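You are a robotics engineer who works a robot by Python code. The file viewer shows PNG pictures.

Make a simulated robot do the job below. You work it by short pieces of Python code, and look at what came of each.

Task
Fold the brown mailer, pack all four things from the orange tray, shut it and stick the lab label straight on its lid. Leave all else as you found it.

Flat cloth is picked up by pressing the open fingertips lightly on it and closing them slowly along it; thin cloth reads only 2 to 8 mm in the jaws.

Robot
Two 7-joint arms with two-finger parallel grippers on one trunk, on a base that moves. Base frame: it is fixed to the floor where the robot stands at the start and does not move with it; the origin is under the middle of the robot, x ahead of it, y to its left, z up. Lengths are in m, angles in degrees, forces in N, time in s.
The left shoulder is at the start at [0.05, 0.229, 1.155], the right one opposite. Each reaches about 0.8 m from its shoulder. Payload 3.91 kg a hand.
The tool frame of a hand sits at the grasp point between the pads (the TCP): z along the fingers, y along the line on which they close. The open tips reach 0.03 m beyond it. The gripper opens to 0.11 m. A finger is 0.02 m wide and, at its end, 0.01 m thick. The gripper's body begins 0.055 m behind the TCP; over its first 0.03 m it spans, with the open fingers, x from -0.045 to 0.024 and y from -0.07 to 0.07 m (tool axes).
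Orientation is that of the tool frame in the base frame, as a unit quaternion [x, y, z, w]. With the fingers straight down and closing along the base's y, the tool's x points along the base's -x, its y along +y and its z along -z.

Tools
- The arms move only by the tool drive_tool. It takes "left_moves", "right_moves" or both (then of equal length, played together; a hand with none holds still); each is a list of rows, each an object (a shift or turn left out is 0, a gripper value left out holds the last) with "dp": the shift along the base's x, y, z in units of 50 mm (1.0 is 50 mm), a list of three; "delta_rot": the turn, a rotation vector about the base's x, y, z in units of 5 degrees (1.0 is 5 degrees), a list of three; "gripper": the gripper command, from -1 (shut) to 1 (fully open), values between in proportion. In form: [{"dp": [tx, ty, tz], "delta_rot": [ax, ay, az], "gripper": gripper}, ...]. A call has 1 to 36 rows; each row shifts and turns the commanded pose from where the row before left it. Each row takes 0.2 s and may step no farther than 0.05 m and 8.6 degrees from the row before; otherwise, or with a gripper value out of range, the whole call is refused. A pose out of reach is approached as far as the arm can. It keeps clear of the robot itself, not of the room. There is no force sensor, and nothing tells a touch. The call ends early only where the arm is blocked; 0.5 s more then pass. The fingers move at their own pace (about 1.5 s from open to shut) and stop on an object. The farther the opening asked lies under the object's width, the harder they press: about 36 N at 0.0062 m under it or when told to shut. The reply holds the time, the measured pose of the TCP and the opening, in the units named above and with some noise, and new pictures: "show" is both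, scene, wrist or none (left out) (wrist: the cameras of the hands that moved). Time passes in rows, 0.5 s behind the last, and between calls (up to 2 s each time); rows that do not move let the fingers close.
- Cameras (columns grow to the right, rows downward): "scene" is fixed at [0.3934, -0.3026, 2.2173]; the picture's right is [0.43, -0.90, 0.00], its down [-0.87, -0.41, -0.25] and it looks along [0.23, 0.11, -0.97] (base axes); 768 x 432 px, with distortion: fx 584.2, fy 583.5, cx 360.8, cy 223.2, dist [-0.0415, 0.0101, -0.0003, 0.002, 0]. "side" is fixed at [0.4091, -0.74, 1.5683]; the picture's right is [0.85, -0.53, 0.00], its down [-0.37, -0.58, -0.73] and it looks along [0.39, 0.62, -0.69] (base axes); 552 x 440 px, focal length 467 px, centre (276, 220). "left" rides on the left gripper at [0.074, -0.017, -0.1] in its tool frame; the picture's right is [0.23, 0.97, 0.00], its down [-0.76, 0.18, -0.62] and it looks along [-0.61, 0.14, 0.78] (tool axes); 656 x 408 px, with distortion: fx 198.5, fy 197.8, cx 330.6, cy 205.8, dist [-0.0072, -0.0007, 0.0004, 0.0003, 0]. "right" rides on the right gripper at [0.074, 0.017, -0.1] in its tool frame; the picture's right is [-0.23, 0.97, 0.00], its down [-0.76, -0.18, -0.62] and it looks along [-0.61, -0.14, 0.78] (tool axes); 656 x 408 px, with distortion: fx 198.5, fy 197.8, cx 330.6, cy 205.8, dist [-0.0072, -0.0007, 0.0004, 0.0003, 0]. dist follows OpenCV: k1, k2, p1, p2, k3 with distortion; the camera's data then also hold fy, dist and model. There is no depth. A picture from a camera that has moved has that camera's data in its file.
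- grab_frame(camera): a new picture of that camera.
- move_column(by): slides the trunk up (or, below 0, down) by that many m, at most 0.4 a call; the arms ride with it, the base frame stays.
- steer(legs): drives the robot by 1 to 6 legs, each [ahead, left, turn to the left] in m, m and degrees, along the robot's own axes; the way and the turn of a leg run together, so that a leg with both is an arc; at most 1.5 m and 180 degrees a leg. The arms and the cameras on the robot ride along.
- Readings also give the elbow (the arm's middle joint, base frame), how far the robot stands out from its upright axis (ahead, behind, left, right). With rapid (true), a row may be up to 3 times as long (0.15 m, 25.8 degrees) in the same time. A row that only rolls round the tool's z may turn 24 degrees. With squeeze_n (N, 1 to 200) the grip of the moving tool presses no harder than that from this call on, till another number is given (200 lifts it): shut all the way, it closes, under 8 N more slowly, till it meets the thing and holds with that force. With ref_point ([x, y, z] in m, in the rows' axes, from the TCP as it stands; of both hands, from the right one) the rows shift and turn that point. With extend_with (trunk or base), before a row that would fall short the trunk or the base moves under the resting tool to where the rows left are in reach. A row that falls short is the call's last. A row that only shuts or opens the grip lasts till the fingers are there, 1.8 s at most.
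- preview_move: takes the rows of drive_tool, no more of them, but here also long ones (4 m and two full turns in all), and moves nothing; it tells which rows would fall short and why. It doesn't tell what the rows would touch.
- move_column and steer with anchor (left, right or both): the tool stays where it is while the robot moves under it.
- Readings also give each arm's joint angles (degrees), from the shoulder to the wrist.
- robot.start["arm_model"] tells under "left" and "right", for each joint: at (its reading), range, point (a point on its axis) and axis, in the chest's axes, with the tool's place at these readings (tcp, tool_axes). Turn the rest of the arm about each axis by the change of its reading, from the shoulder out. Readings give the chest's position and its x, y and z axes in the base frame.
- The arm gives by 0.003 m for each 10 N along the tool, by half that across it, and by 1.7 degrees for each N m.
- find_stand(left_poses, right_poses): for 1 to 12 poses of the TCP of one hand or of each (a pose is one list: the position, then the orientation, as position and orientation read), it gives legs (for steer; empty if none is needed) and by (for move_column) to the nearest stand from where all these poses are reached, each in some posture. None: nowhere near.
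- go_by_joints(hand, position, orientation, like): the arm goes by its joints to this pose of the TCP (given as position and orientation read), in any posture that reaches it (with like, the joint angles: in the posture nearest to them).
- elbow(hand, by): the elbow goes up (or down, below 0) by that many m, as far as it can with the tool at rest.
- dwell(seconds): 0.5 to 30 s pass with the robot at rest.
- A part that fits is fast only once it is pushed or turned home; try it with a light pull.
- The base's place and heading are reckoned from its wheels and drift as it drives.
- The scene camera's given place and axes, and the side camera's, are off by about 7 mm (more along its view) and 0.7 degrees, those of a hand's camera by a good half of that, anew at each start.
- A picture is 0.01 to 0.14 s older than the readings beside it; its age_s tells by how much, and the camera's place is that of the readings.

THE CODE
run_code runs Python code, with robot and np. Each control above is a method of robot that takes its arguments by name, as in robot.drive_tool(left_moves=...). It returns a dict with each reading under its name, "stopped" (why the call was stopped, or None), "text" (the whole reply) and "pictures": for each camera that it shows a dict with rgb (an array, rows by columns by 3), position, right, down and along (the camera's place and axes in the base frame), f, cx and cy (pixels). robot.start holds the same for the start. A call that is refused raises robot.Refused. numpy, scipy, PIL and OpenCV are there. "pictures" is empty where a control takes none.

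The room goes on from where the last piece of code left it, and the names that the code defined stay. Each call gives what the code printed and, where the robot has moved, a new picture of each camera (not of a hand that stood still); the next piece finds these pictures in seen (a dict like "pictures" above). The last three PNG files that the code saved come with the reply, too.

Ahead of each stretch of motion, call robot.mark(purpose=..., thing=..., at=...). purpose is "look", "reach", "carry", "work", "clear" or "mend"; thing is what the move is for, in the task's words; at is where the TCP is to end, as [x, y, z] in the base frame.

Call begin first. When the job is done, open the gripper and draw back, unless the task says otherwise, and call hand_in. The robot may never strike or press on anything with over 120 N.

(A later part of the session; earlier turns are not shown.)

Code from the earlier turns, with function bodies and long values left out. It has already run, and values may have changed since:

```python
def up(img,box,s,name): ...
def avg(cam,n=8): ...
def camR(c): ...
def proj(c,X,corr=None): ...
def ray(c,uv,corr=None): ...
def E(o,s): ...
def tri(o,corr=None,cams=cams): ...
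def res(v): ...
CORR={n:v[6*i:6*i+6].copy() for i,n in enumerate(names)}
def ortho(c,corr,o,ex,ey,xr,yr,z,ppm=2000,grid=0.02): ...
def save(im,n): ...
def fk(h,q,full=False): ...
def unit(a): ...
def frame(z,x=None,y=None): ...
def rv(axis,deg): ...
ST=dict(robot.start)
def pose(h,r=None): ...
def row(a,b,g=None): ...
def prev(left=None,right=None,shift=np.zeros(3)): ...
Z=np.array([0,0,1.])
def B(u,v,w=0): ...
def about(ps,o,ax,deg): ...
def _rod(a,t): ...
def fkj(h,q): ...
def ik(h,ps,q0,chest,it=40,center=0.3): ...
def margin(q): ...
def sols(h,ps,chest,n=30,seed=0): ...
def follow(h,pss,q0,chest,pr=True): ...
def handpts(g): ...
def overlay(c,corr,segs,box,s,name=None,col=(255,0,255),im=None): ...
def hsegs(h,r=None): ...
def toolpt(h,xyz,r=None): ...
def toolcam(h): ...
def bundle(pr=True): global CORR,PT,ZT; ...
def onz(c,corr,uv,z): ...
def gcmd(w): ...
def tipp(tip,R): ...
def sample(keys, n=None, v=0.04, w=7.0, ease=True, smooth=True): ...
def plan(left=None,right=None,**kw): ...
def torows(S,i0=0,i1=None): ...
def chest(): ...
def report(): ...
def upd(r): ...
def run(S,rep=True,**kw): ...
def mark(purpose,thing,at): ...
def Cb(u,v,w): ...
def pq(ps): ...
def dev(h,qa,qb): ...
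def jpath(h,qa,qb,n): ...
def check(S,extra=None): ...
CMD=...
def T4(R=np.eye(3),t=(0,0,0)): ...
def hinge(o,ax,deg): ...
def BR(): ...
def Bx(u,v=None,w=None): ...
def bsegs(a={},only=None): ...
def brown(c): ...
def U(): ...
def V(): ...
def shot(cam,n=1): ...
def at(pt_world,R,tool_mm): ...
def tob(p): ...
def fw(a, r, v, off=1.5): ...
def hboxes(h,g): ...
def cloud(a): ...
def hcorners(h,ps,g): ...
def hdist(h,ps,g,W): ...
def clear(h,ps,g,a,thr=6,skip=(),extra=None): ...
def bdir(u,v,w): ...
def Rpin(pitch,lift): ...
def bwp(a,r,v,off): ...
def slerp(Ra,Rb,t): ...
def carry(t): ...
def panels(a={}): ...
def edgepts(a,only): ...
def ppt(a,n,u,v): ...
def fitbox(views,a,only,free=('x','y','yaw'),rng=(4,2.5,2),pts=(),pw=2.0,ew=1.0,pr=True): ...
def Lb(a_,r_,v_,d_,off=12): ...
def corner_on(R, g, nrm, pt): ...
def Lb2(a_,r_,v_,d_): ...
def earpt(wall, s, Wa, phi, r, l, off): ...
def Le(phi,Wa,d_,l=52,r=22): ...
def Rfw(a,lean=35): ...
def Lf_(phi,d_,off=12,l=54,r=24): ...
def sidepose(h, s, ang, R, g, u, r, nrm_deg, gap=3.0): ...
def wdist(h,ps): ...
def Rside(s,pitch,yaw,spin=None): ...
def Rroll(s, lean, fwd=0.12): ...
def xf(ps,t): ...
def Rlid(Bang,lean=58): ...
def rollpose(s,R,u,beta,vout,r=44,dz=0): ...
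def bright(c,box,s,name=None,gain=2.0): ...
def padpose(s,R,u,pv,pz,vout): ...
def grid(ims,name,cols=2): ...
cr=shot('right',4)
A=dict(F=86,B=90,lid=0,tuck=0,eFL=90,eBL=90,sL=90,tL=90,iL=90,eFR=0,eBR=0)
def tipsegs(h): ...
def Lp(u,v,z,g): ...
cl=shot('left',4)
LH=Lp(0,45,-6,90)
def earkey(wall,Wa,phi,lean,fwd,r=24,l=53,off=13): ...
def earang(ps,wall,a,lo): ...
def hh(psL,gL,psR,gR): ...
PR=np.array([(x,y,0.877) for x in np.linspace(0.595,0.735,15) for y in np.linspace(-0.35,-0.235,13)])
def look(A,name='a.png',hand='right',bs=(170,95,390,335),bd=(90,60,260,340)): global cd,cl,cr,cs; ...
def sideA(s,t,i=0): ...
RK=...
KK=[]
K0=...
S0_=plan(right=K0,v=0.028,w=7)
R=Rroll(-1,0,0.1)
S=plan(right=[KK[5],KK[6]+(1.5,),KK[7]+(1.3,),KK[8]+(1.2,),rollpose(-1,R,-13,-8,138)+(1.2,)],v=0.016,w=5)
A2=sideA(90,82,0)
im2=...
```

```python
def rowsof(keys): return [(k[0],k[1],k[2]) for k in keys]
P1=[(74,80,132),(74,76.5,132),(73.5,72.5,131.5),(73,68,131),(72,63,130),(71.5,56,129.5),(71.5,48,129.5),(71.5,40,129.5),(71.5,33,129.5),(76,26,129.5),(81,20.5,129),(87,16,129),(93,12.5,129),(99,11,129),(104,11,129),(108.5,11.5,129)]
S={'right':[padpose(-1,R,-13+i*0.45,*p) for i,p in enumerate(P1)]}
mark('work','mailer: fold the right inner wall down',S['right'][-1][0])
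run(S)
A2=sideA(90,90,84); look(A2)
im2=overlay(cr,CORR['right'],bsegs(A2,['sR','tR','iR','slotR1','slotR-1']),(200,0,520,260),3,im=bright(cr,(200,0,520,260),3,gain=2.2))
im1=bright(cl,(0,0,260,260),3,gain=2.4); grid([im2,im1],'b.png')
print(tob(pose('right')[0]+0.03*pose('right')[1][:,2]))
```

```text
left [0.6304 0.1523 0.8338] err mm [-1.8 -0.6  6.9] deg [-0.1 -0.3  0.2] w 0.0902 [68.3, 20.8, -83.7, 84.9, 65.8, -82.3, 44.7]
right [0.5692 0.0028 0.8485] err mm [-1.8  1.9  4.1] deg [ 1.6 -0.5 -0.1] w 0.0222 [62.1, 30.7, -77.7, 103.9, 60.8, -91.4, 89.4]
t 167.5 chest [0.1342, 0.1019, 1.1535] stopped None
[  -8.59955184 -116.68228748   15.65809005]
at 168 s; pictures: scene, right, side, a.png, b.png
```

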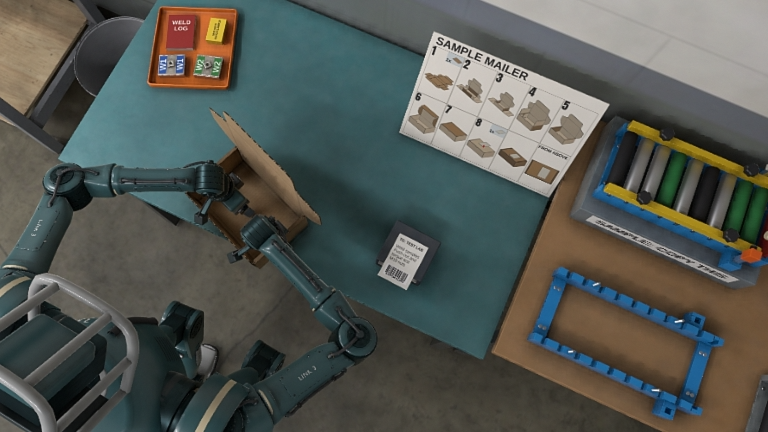

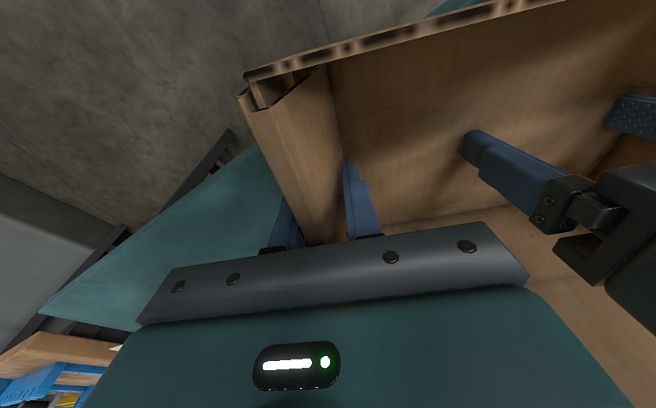

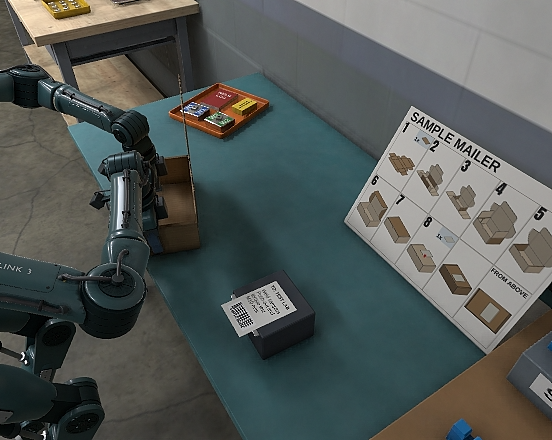

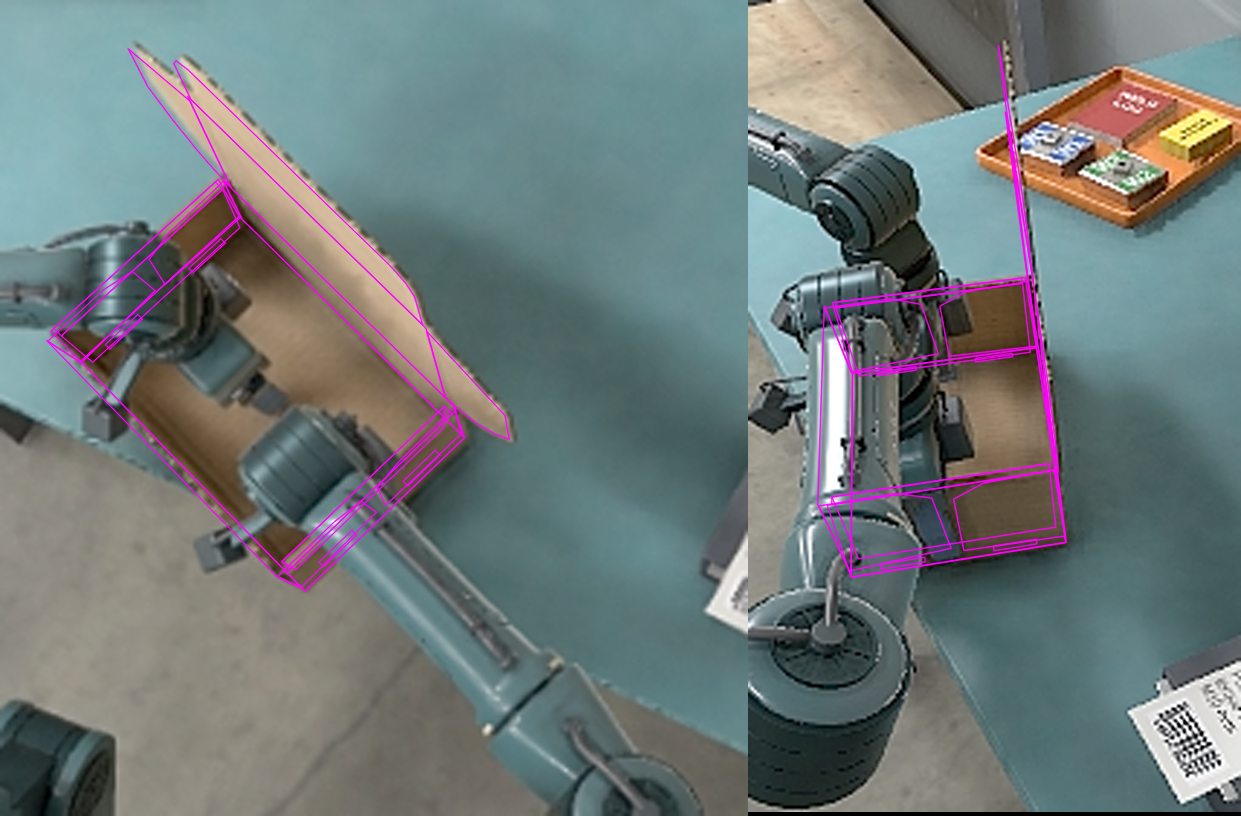

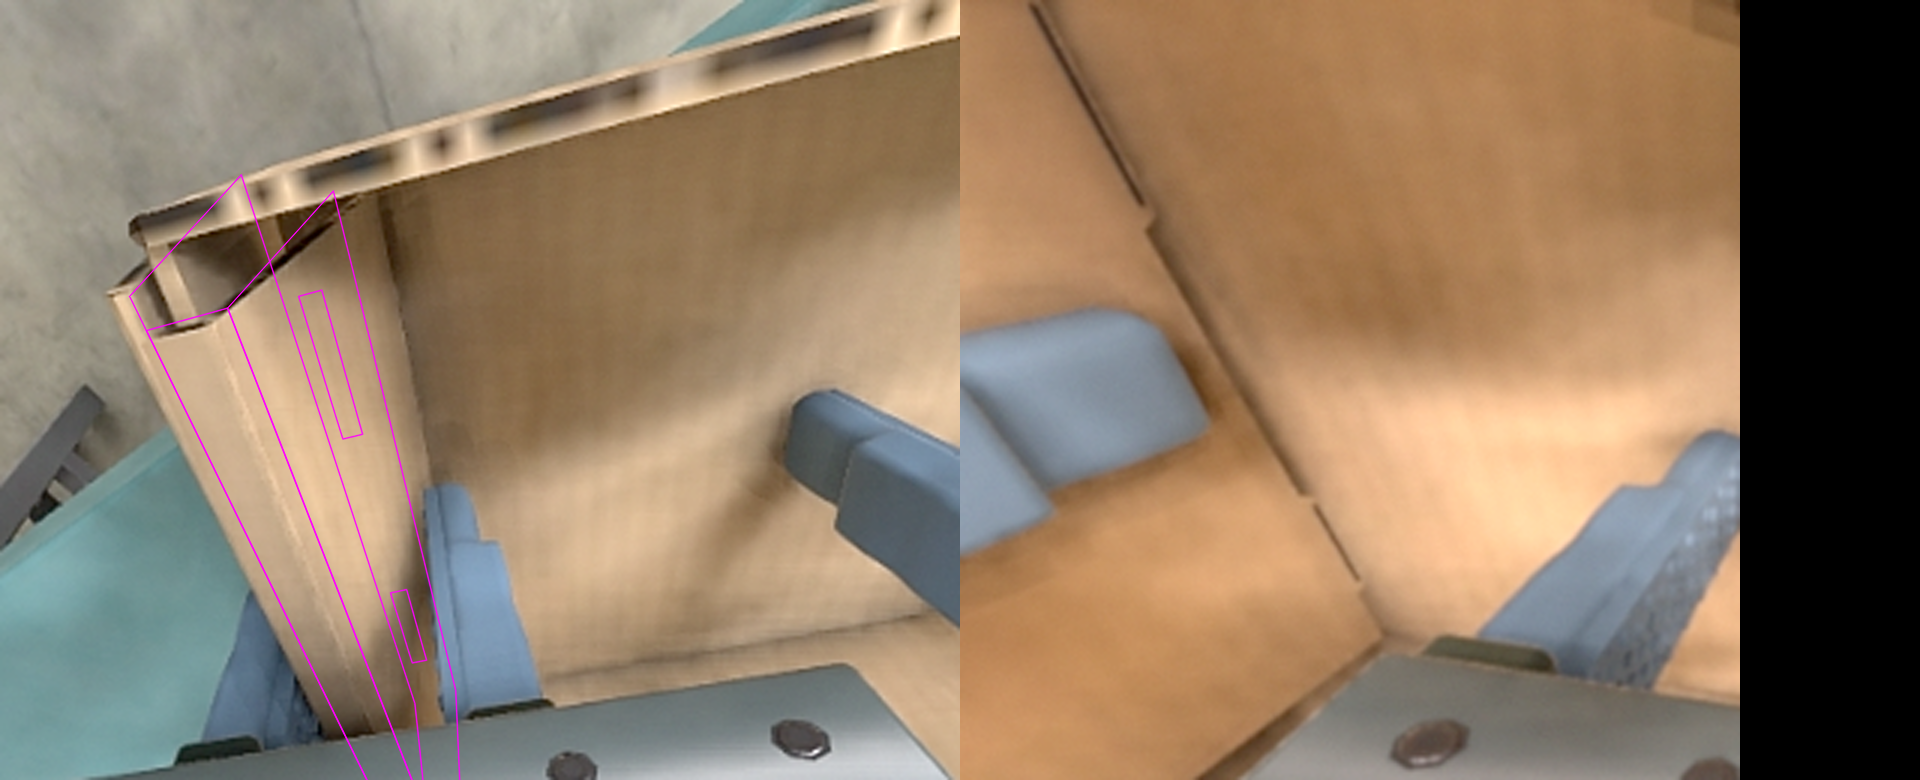

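```python
k=padpose(-1,R,-6,117,17,126)
S={'right':[padpose(-1,R,-6.2,108.5,14.5,129),padpose(-1,R,-6,112,16,129),padpose(-1,R,-6,115.5,17,128.5),k[:2]+(gcmd(0.005),),k[:2]+(-1,)]}
mark('work','mailer: press the right inner wall out till its tabs drop',k[0])
run(S)
cl=shot('left',3); cr=shot('right',3)
im2=bright(cr,(200,0,520,260),3,gain=2.2)
im1=bright(cl,(0,0,260,260),3,gain=2.4); grid([im2,im1],'b.png')
print(tob(pose('right')[0]+0.03*pose('right')[1][:,2]))
```

```text
left [0.6315 0.152  0.8328] err mm [-0.7 -0.9  5.9] deg [-0.1 -0.3  0.2] w 0.0901 [68.4, 20.8, -83.7, 84.9, 65.8, -82.3, 44.8]
right [ 0.5688 -0.0031  0.85  ] err mm [-1.5 -1.3  0.1] deg [ 0.1  0.2 -0.2] w 0.0088 [62.5, 30.8, -77.8, 103.9, 61.3, -93.0, 89.2]
t 169.1 chest [0.1345, 0.1013, 1.1535] stopped None
[  -7.07663034 -123.23783549   17.13631757]
at 169 s; pictures: scene, right, side, b.png
```

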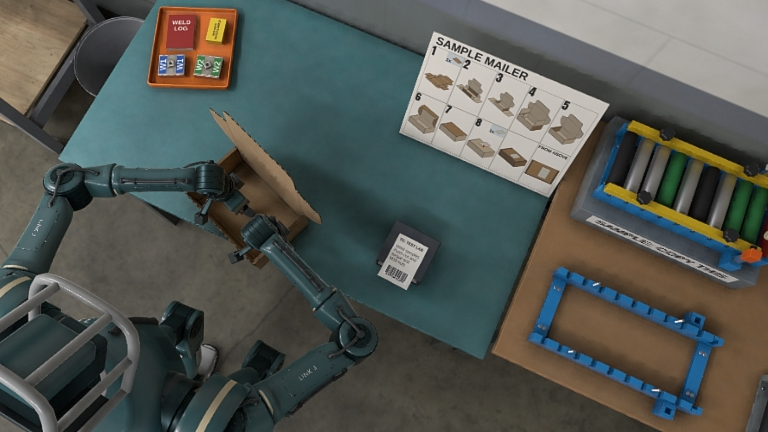

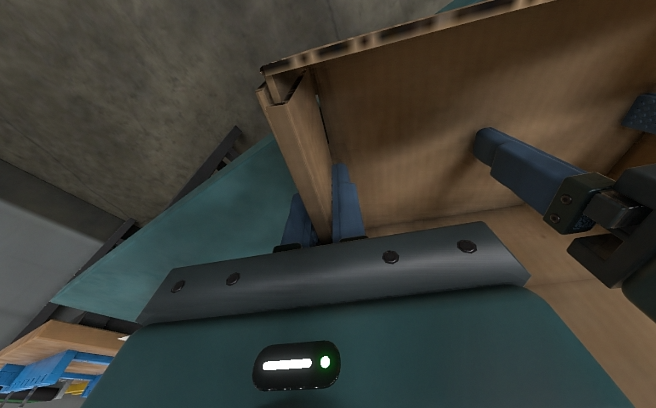

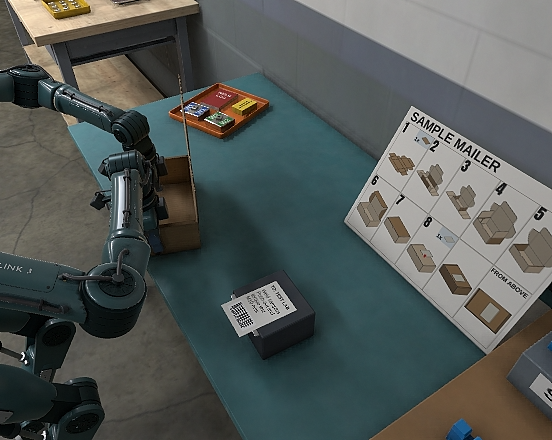

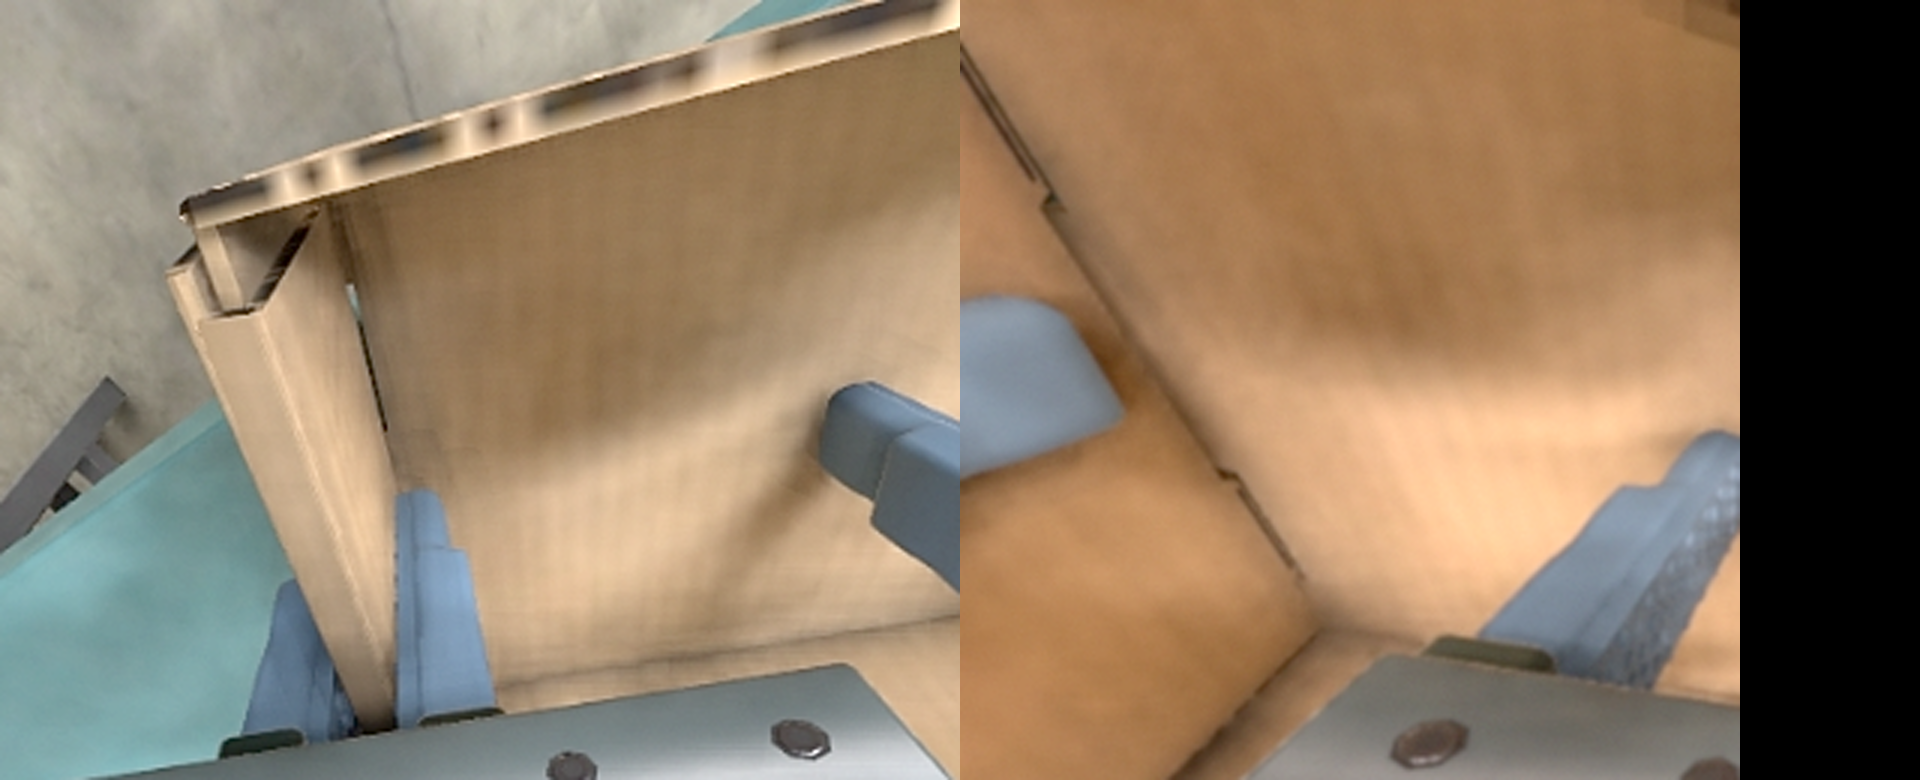

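```python
p,R_=CMD['right']; p=p-V()*0.001
S={'right':[(p,R_,-1)]*2+[(p-Z*d/1000,R_,-1) for d in(3,6,9,11,11)]}
mark('work','mailer: press the right wall down into its slots',S['right'][-1][0])
run(S,squeeze_n=12)
cl=shot('left',3); cr=shot('right',3)
im2=bright(cr,(200,0,520,260),3,gain=2.2)
im1=bright(cl,(0,0,260,260),3,gain=2.4); grid([im2,im1],'b.png')
print(tob(pose('right')[0]+0.03*pose('right')[1][:,2]))
```

```text
left [0.6314 0.1521 0.8329] err mm [-0.8 -0.8  6. ] deg [-0.3 -0.6  0.2] w 0.0901 [68.3, 20.8, -83.8, 84.8, 65.6, -82.0, 44.8]
right [ 0.5693 -0.0032  0.8498] err mm [-0.6 -0.5 10.9] deg [ 0.1  0.1 -0.2] w 0.0089 [62.4, 30.8, -77.7, 103.5, 61.0, -92.9, 89.0]
t 170.6 chest [0.1331, 0.1018, 1.1531] stopped None
[  -6.51345828 -123.15296328   16.94200147]
at 171 s; pictures: scene, side, b.png
```

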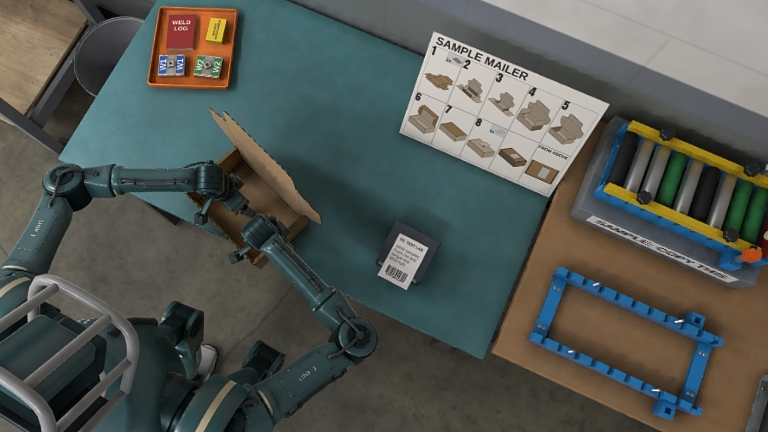

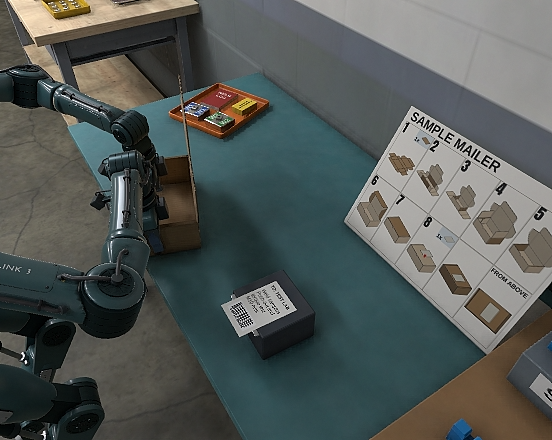

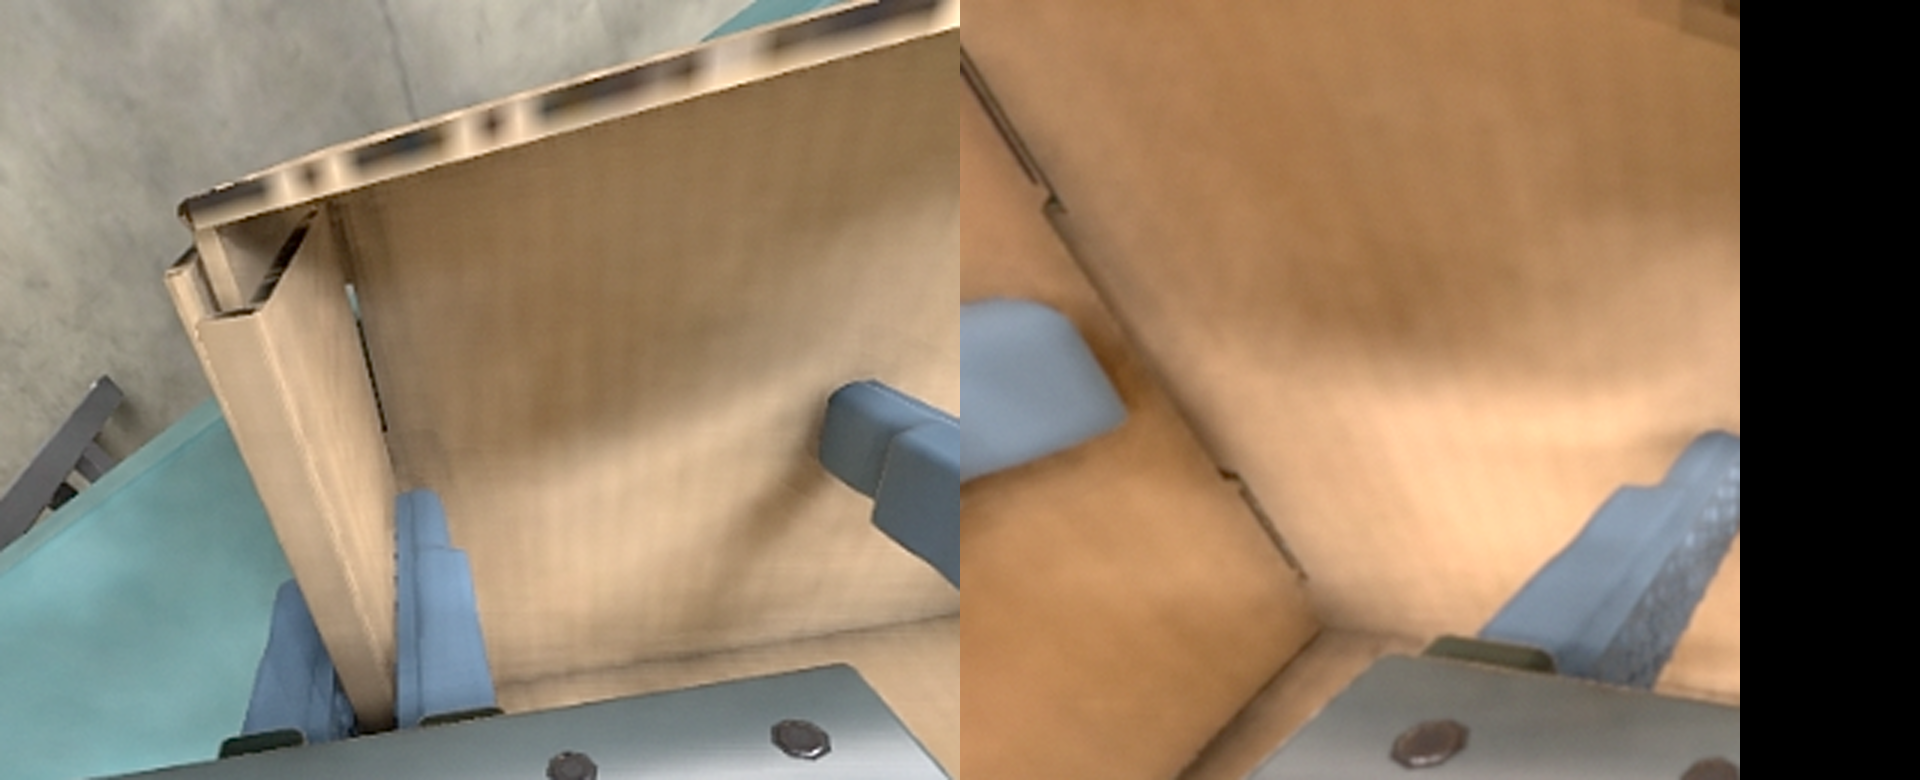

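```python
cl=shot('left',8)
im1=bright(cl,(0,20,150,220),5,gain=2.6); im2=bright(cl,(370,70,540,270),5,gain=4.5)
A2=sideA(90,90,90)
im3=overlay(cl,CORR['left'],bsegs(A2,['slotL1','slotL-1','iL']),(370,70,540,270),5,im=im2.copy())
grid([im1,im2],'a.png'); save(im3,'b.png')
```

```text
at 171 s; pictures: a.png, b.png
```

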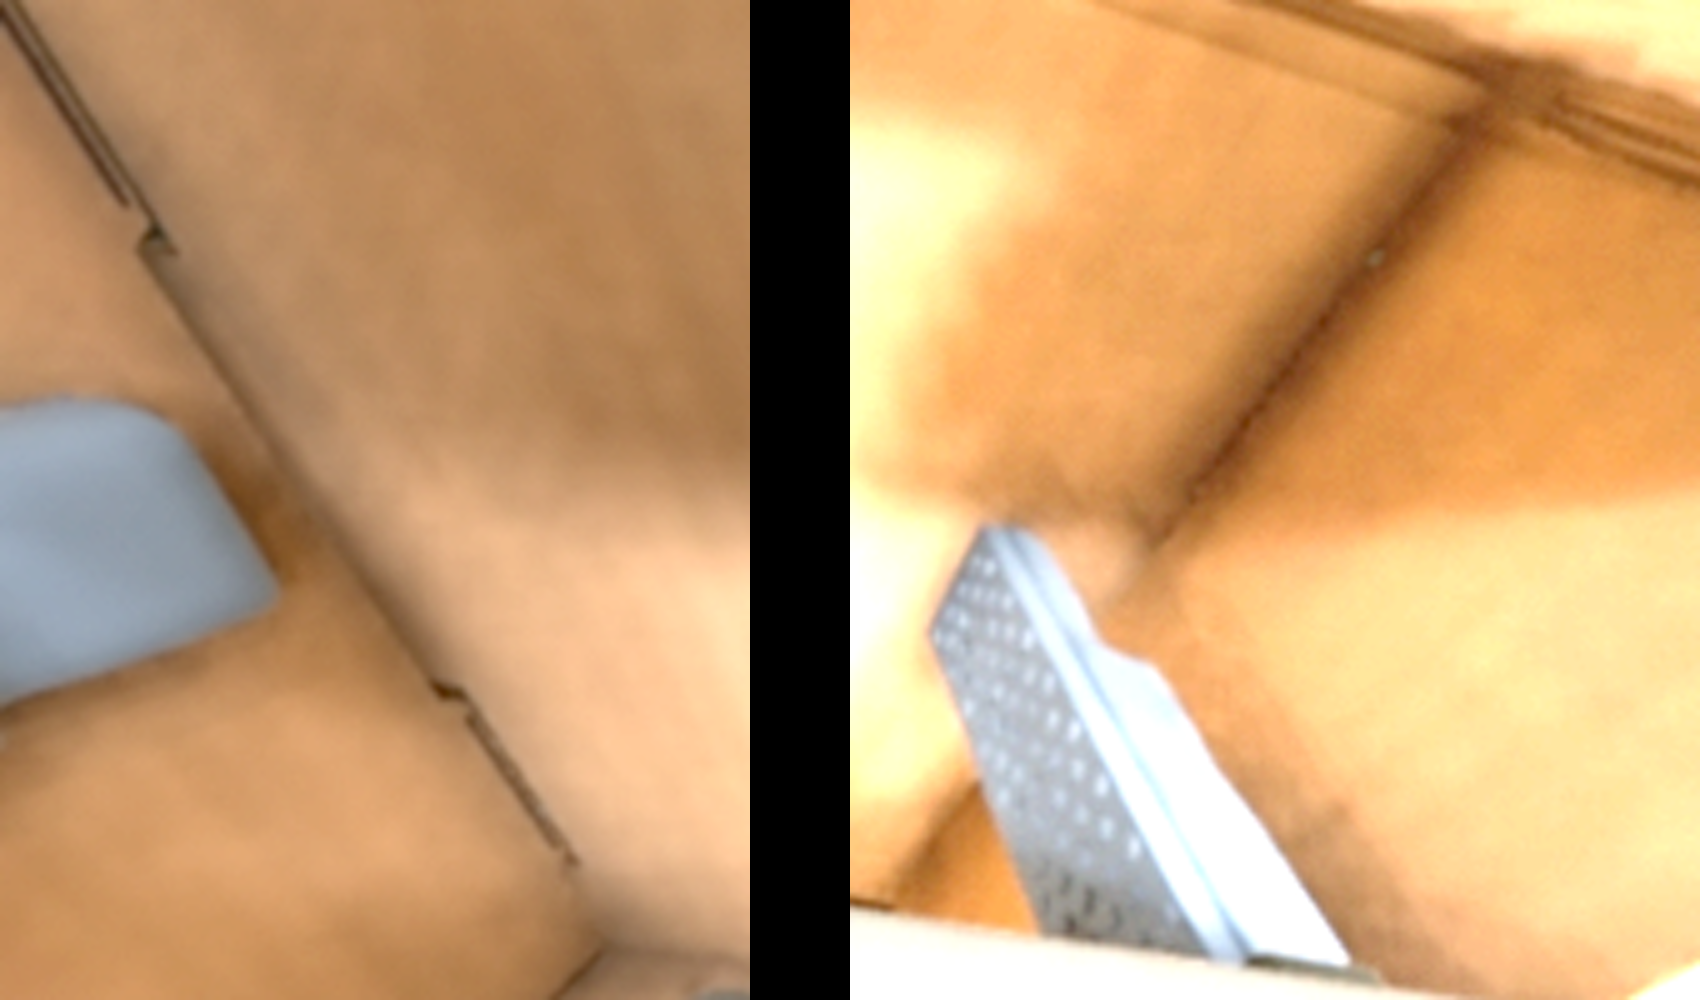

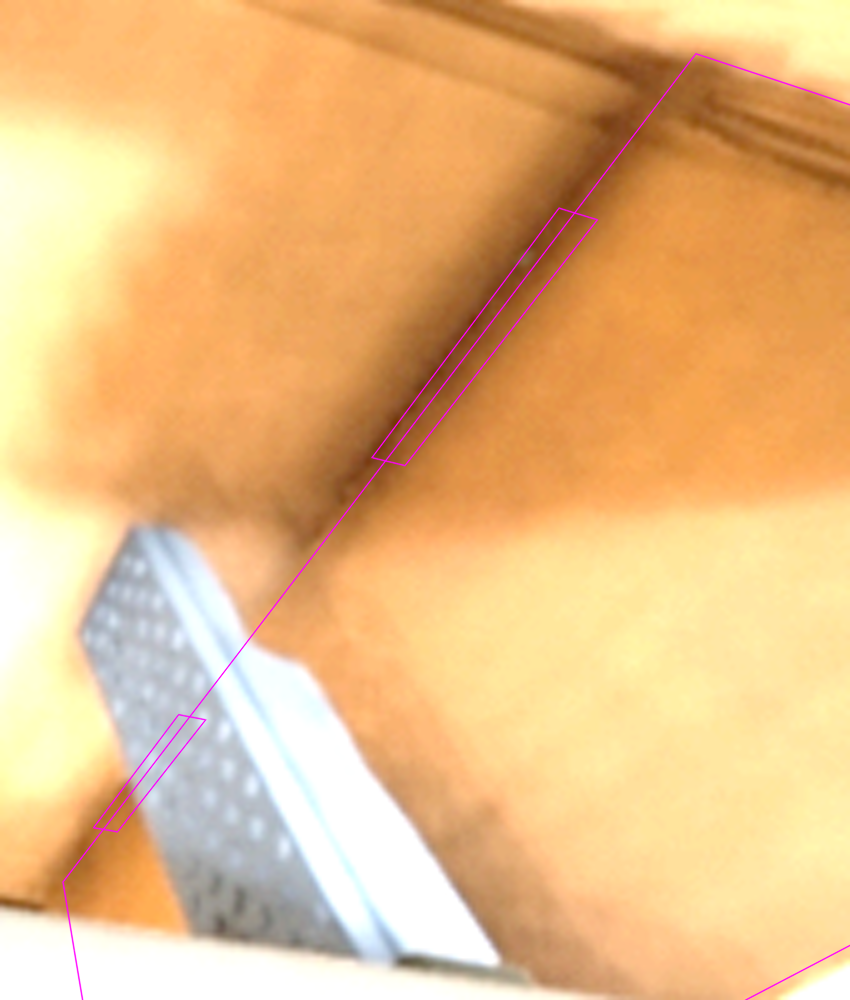

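```python
p,R_=CMD['right']; p=p-V()*0.0035+Z*0.002
S={'right':[(p,R_,-1)]*2+[(p,R_,gcmd(0.0135))]*3}
run(S,squeeze_n=200)
cl=shot('left',6); cr=shot('right',3)
im2=bright(cr,(200,0,520,260),3,gain=2.2)
im1=bright(cl,(0,20,150,220),4.5,gain=2.6); grid([im2,im1],'b.png')
print(tob(pose('right')[0]+0.03*pose('right')[1][:,2]))
```

```text
left [0.6315 0.1521 0.8328] err mm [-0.7 -0.8  5.9] deg [-0.1 -0.3  0.2] w 0.0901 [68.4, 20.8, -83.7, 84.9, 65.8, -82.3, 44.8]
right [ 0.5687 -0.0053  0.8425] err mm [-0.1  0.7  1.6] deg [ 0.1 -0.1 -0.2] w 0.0146 [61.8, 31.4, -78.0, 104.1, 60.3, -92.1, 89.1]
t 171.9 chest [0.1353, 0.1011, 1.1543] stopped None
[  -6.25159931 -125.31190576    9.65372486]
at 172 s; pictures: scene, right, side, b.png
```

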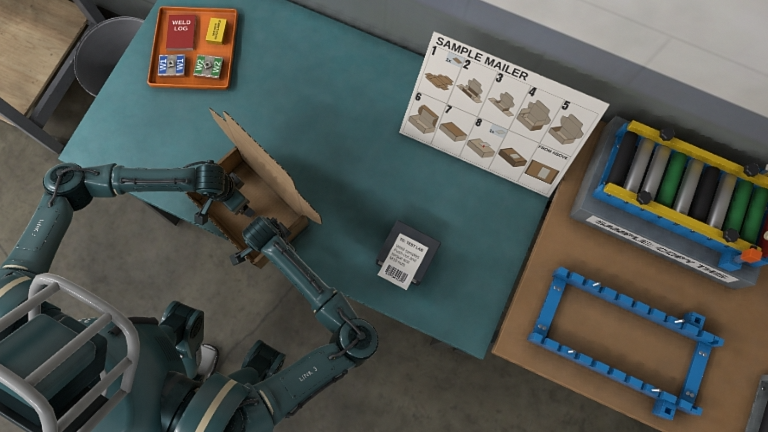

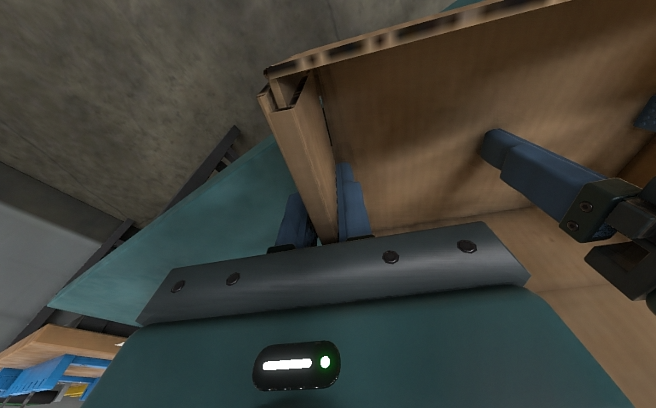

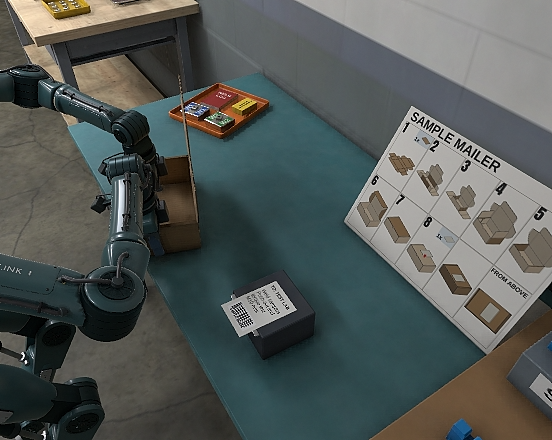

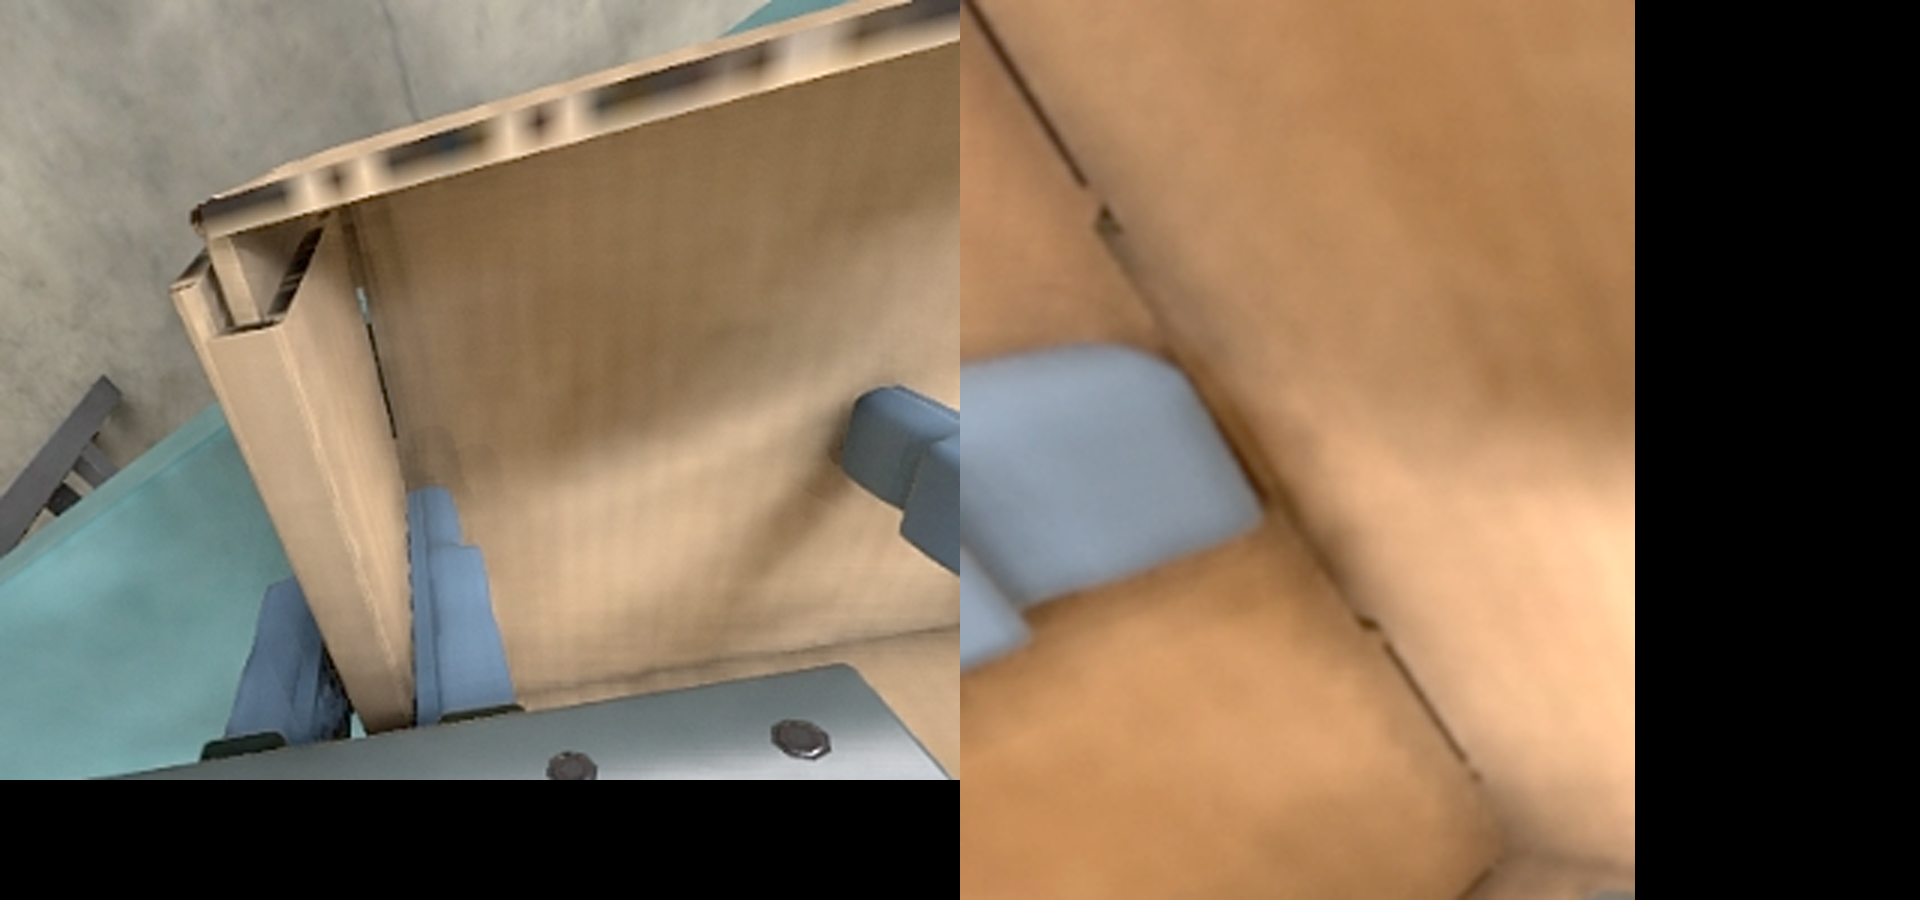

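```python
p,R_=CMD['right']; p=p+V()*0.004
S={'right':[(p,R_,gcmd(0.022)),(p,R_,gcmd(0.028))]}
mark('clear','mailer: right wall',p)
run(S)
cl=shot('left',6); cr=shot('right',3)
im2=bright(cr,(200,0,520,260),3,gain=2.2)
im1=bright(cl,(0,20,150,220),4.5,gain=2.6); grid([im2,im1],'b.png')
print(tob(pose('right')[0]+0.03*pose('right')[1][:,2]))
er=E((200,0),3)
```

```text
left [0.6315 0.152  0.8328] err mm [-0.7 -0.9  5.9] deg [-0.1 -0.3  0.2] w 0.0901 [68.3, 20.8, -83.8, 84.9, 65.7, -82.2, 44.8]
right [ 0.5693 -0.0032  0.8422] err mm [-0.8 -0.9  1.3] deg [-0.   0.1 -0.1] w 0.0275 [62.4, 30.8, -79.1, 103.2, 60.8, -91.6, 89.3]
t 173.0 chest [0.1348, 0.1005, 1.1553] stopped None
[  -6.50280251 -123.20912963    9.34306781]
at 173 s; pictures: scene, right, side, b.png
```

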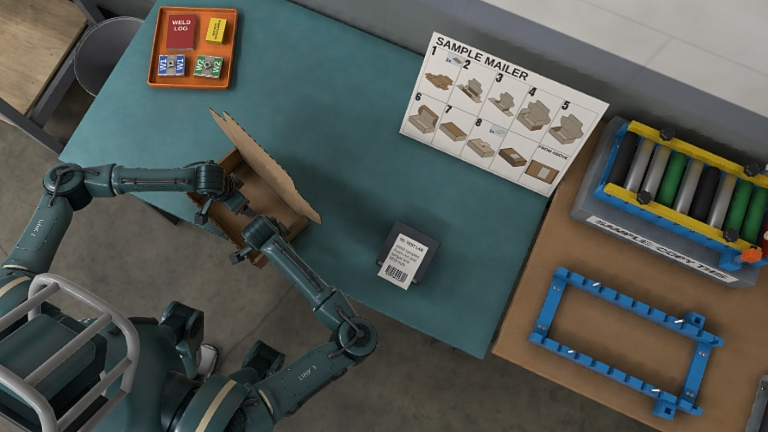

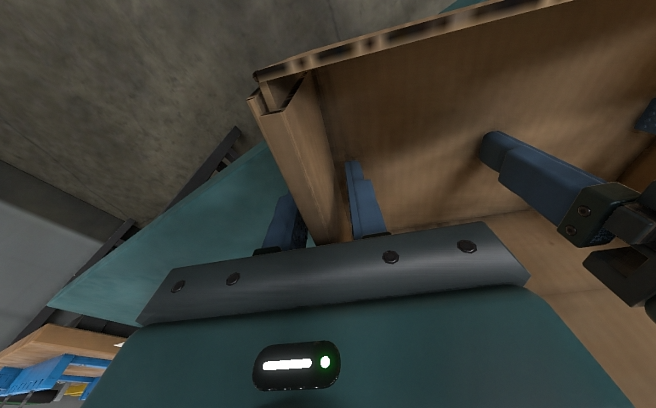

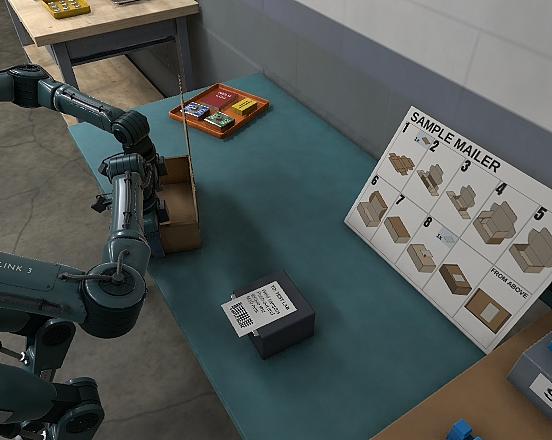

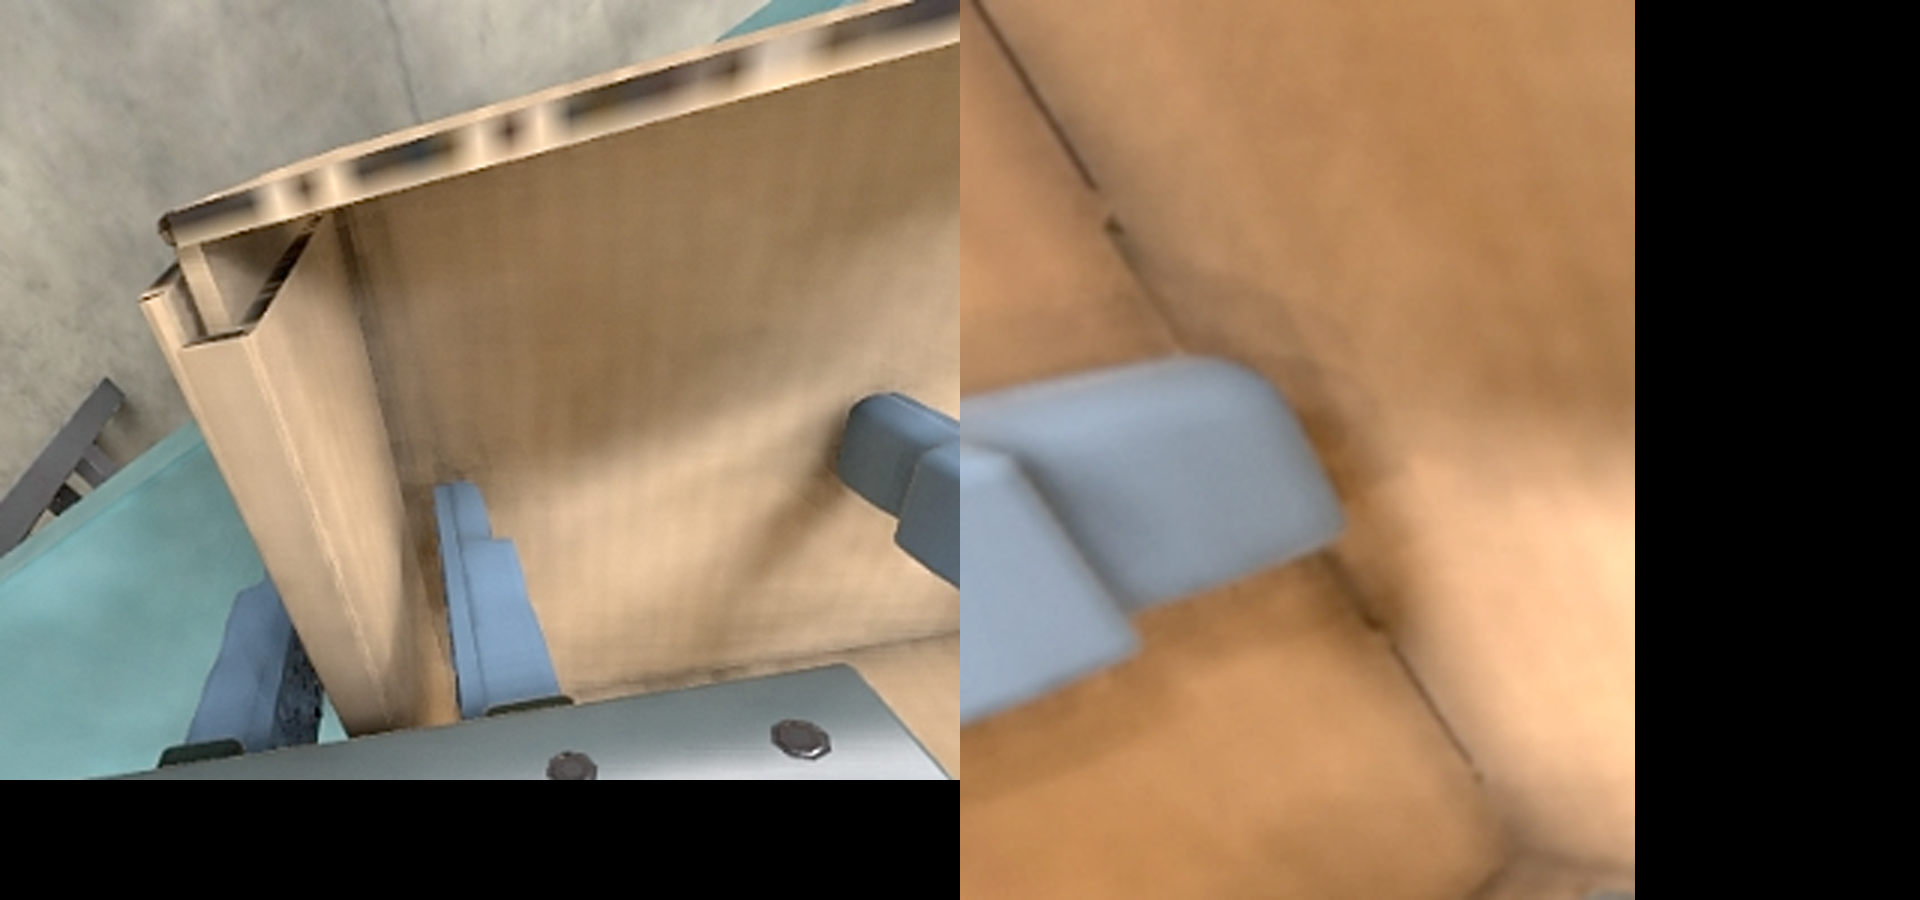

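```python
for uv in[(183,347),(245,335),(345,733),(385,725)]: print(tob(onz(cr,CORR['right'],er(*uv),0.803+0.079)).round(1))
```

```text
[ -76.8 -124.9   79. ]
[ -76.5 -119.5   79. ]
[ -20.5 -127.1   79. ]
[ -20.9 -120.9   79. ]
at 173 s; pictures: none, as the robot has not moved
```

```python
RR=Rroll(-1,0,0.1)
def Rp(u,v,z,g): return tipp(Bx(u,v,z),RR)+(gcmd(g/1000),)
K=[Rp(-4,-123,55,28),Rp(-1,-124,84,28),Rp(2,-132,92,28),Rp(3,-141.5,86,28),Rp(3,-142,71.5,28)+(2.5,)]
S=plan(right=K,v=0.022); S['right']+=[S['right'][-1]]
for s in S['right']: print(tob(s[0]+0.03*s[1][:,2]).round(1),end=' ')
mark('work','mailer: press the right wall top down',S['right'][-1][0])
run(S)
cl=shot('left',6); cr=shot('right',3)
im2=bright(cr,(200,0,520,260),3,gain=2.2)
im1=bright(cl,(0,20,150,220),4.5,gain=2.6); grid([im2,im1],'b.png')
print(tob(pose('right')[0]+0.03*pose('right')[1][:,2]))
```

```text
[  -5.9 -122.1   14.6] [  -5.5 -122.4   28.7] [  -4.5 -122.8   47.5] [  -2.9 -123.1   66.8] [  -0.9 -124.2   84.8] [   3. -140.   88.] [   3.  -141.9   79. ] [   3.  -142.    73.6] [   3.  -142.    71.5] [   3.  -142.    71.5] left [0.6314 0.1521 0.8328] err mm [-0.8 -0.8  5.9] deg [-0.3 -0.5  0.2] w 0.0901 [68.2, 20.8, -83.8, 84.8, 65.6, -82.0, 44.7]
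right [ 0.5714 -0.0258  0.9114] err mm [-0.4 -1.7  7. ] deg [ 0.1 -0.4  0. ] w 0.0273 [67.2, 34.9, -73.0, 108.5, 67.4, -98.5, 88.1]
t 175.0 chest [0.1336, 0.1016, 1.1548] stopped None
[   3.32034089 -143.61048893   78.56513872]
at 175 s; pictures: scene, right, side, b.png
```

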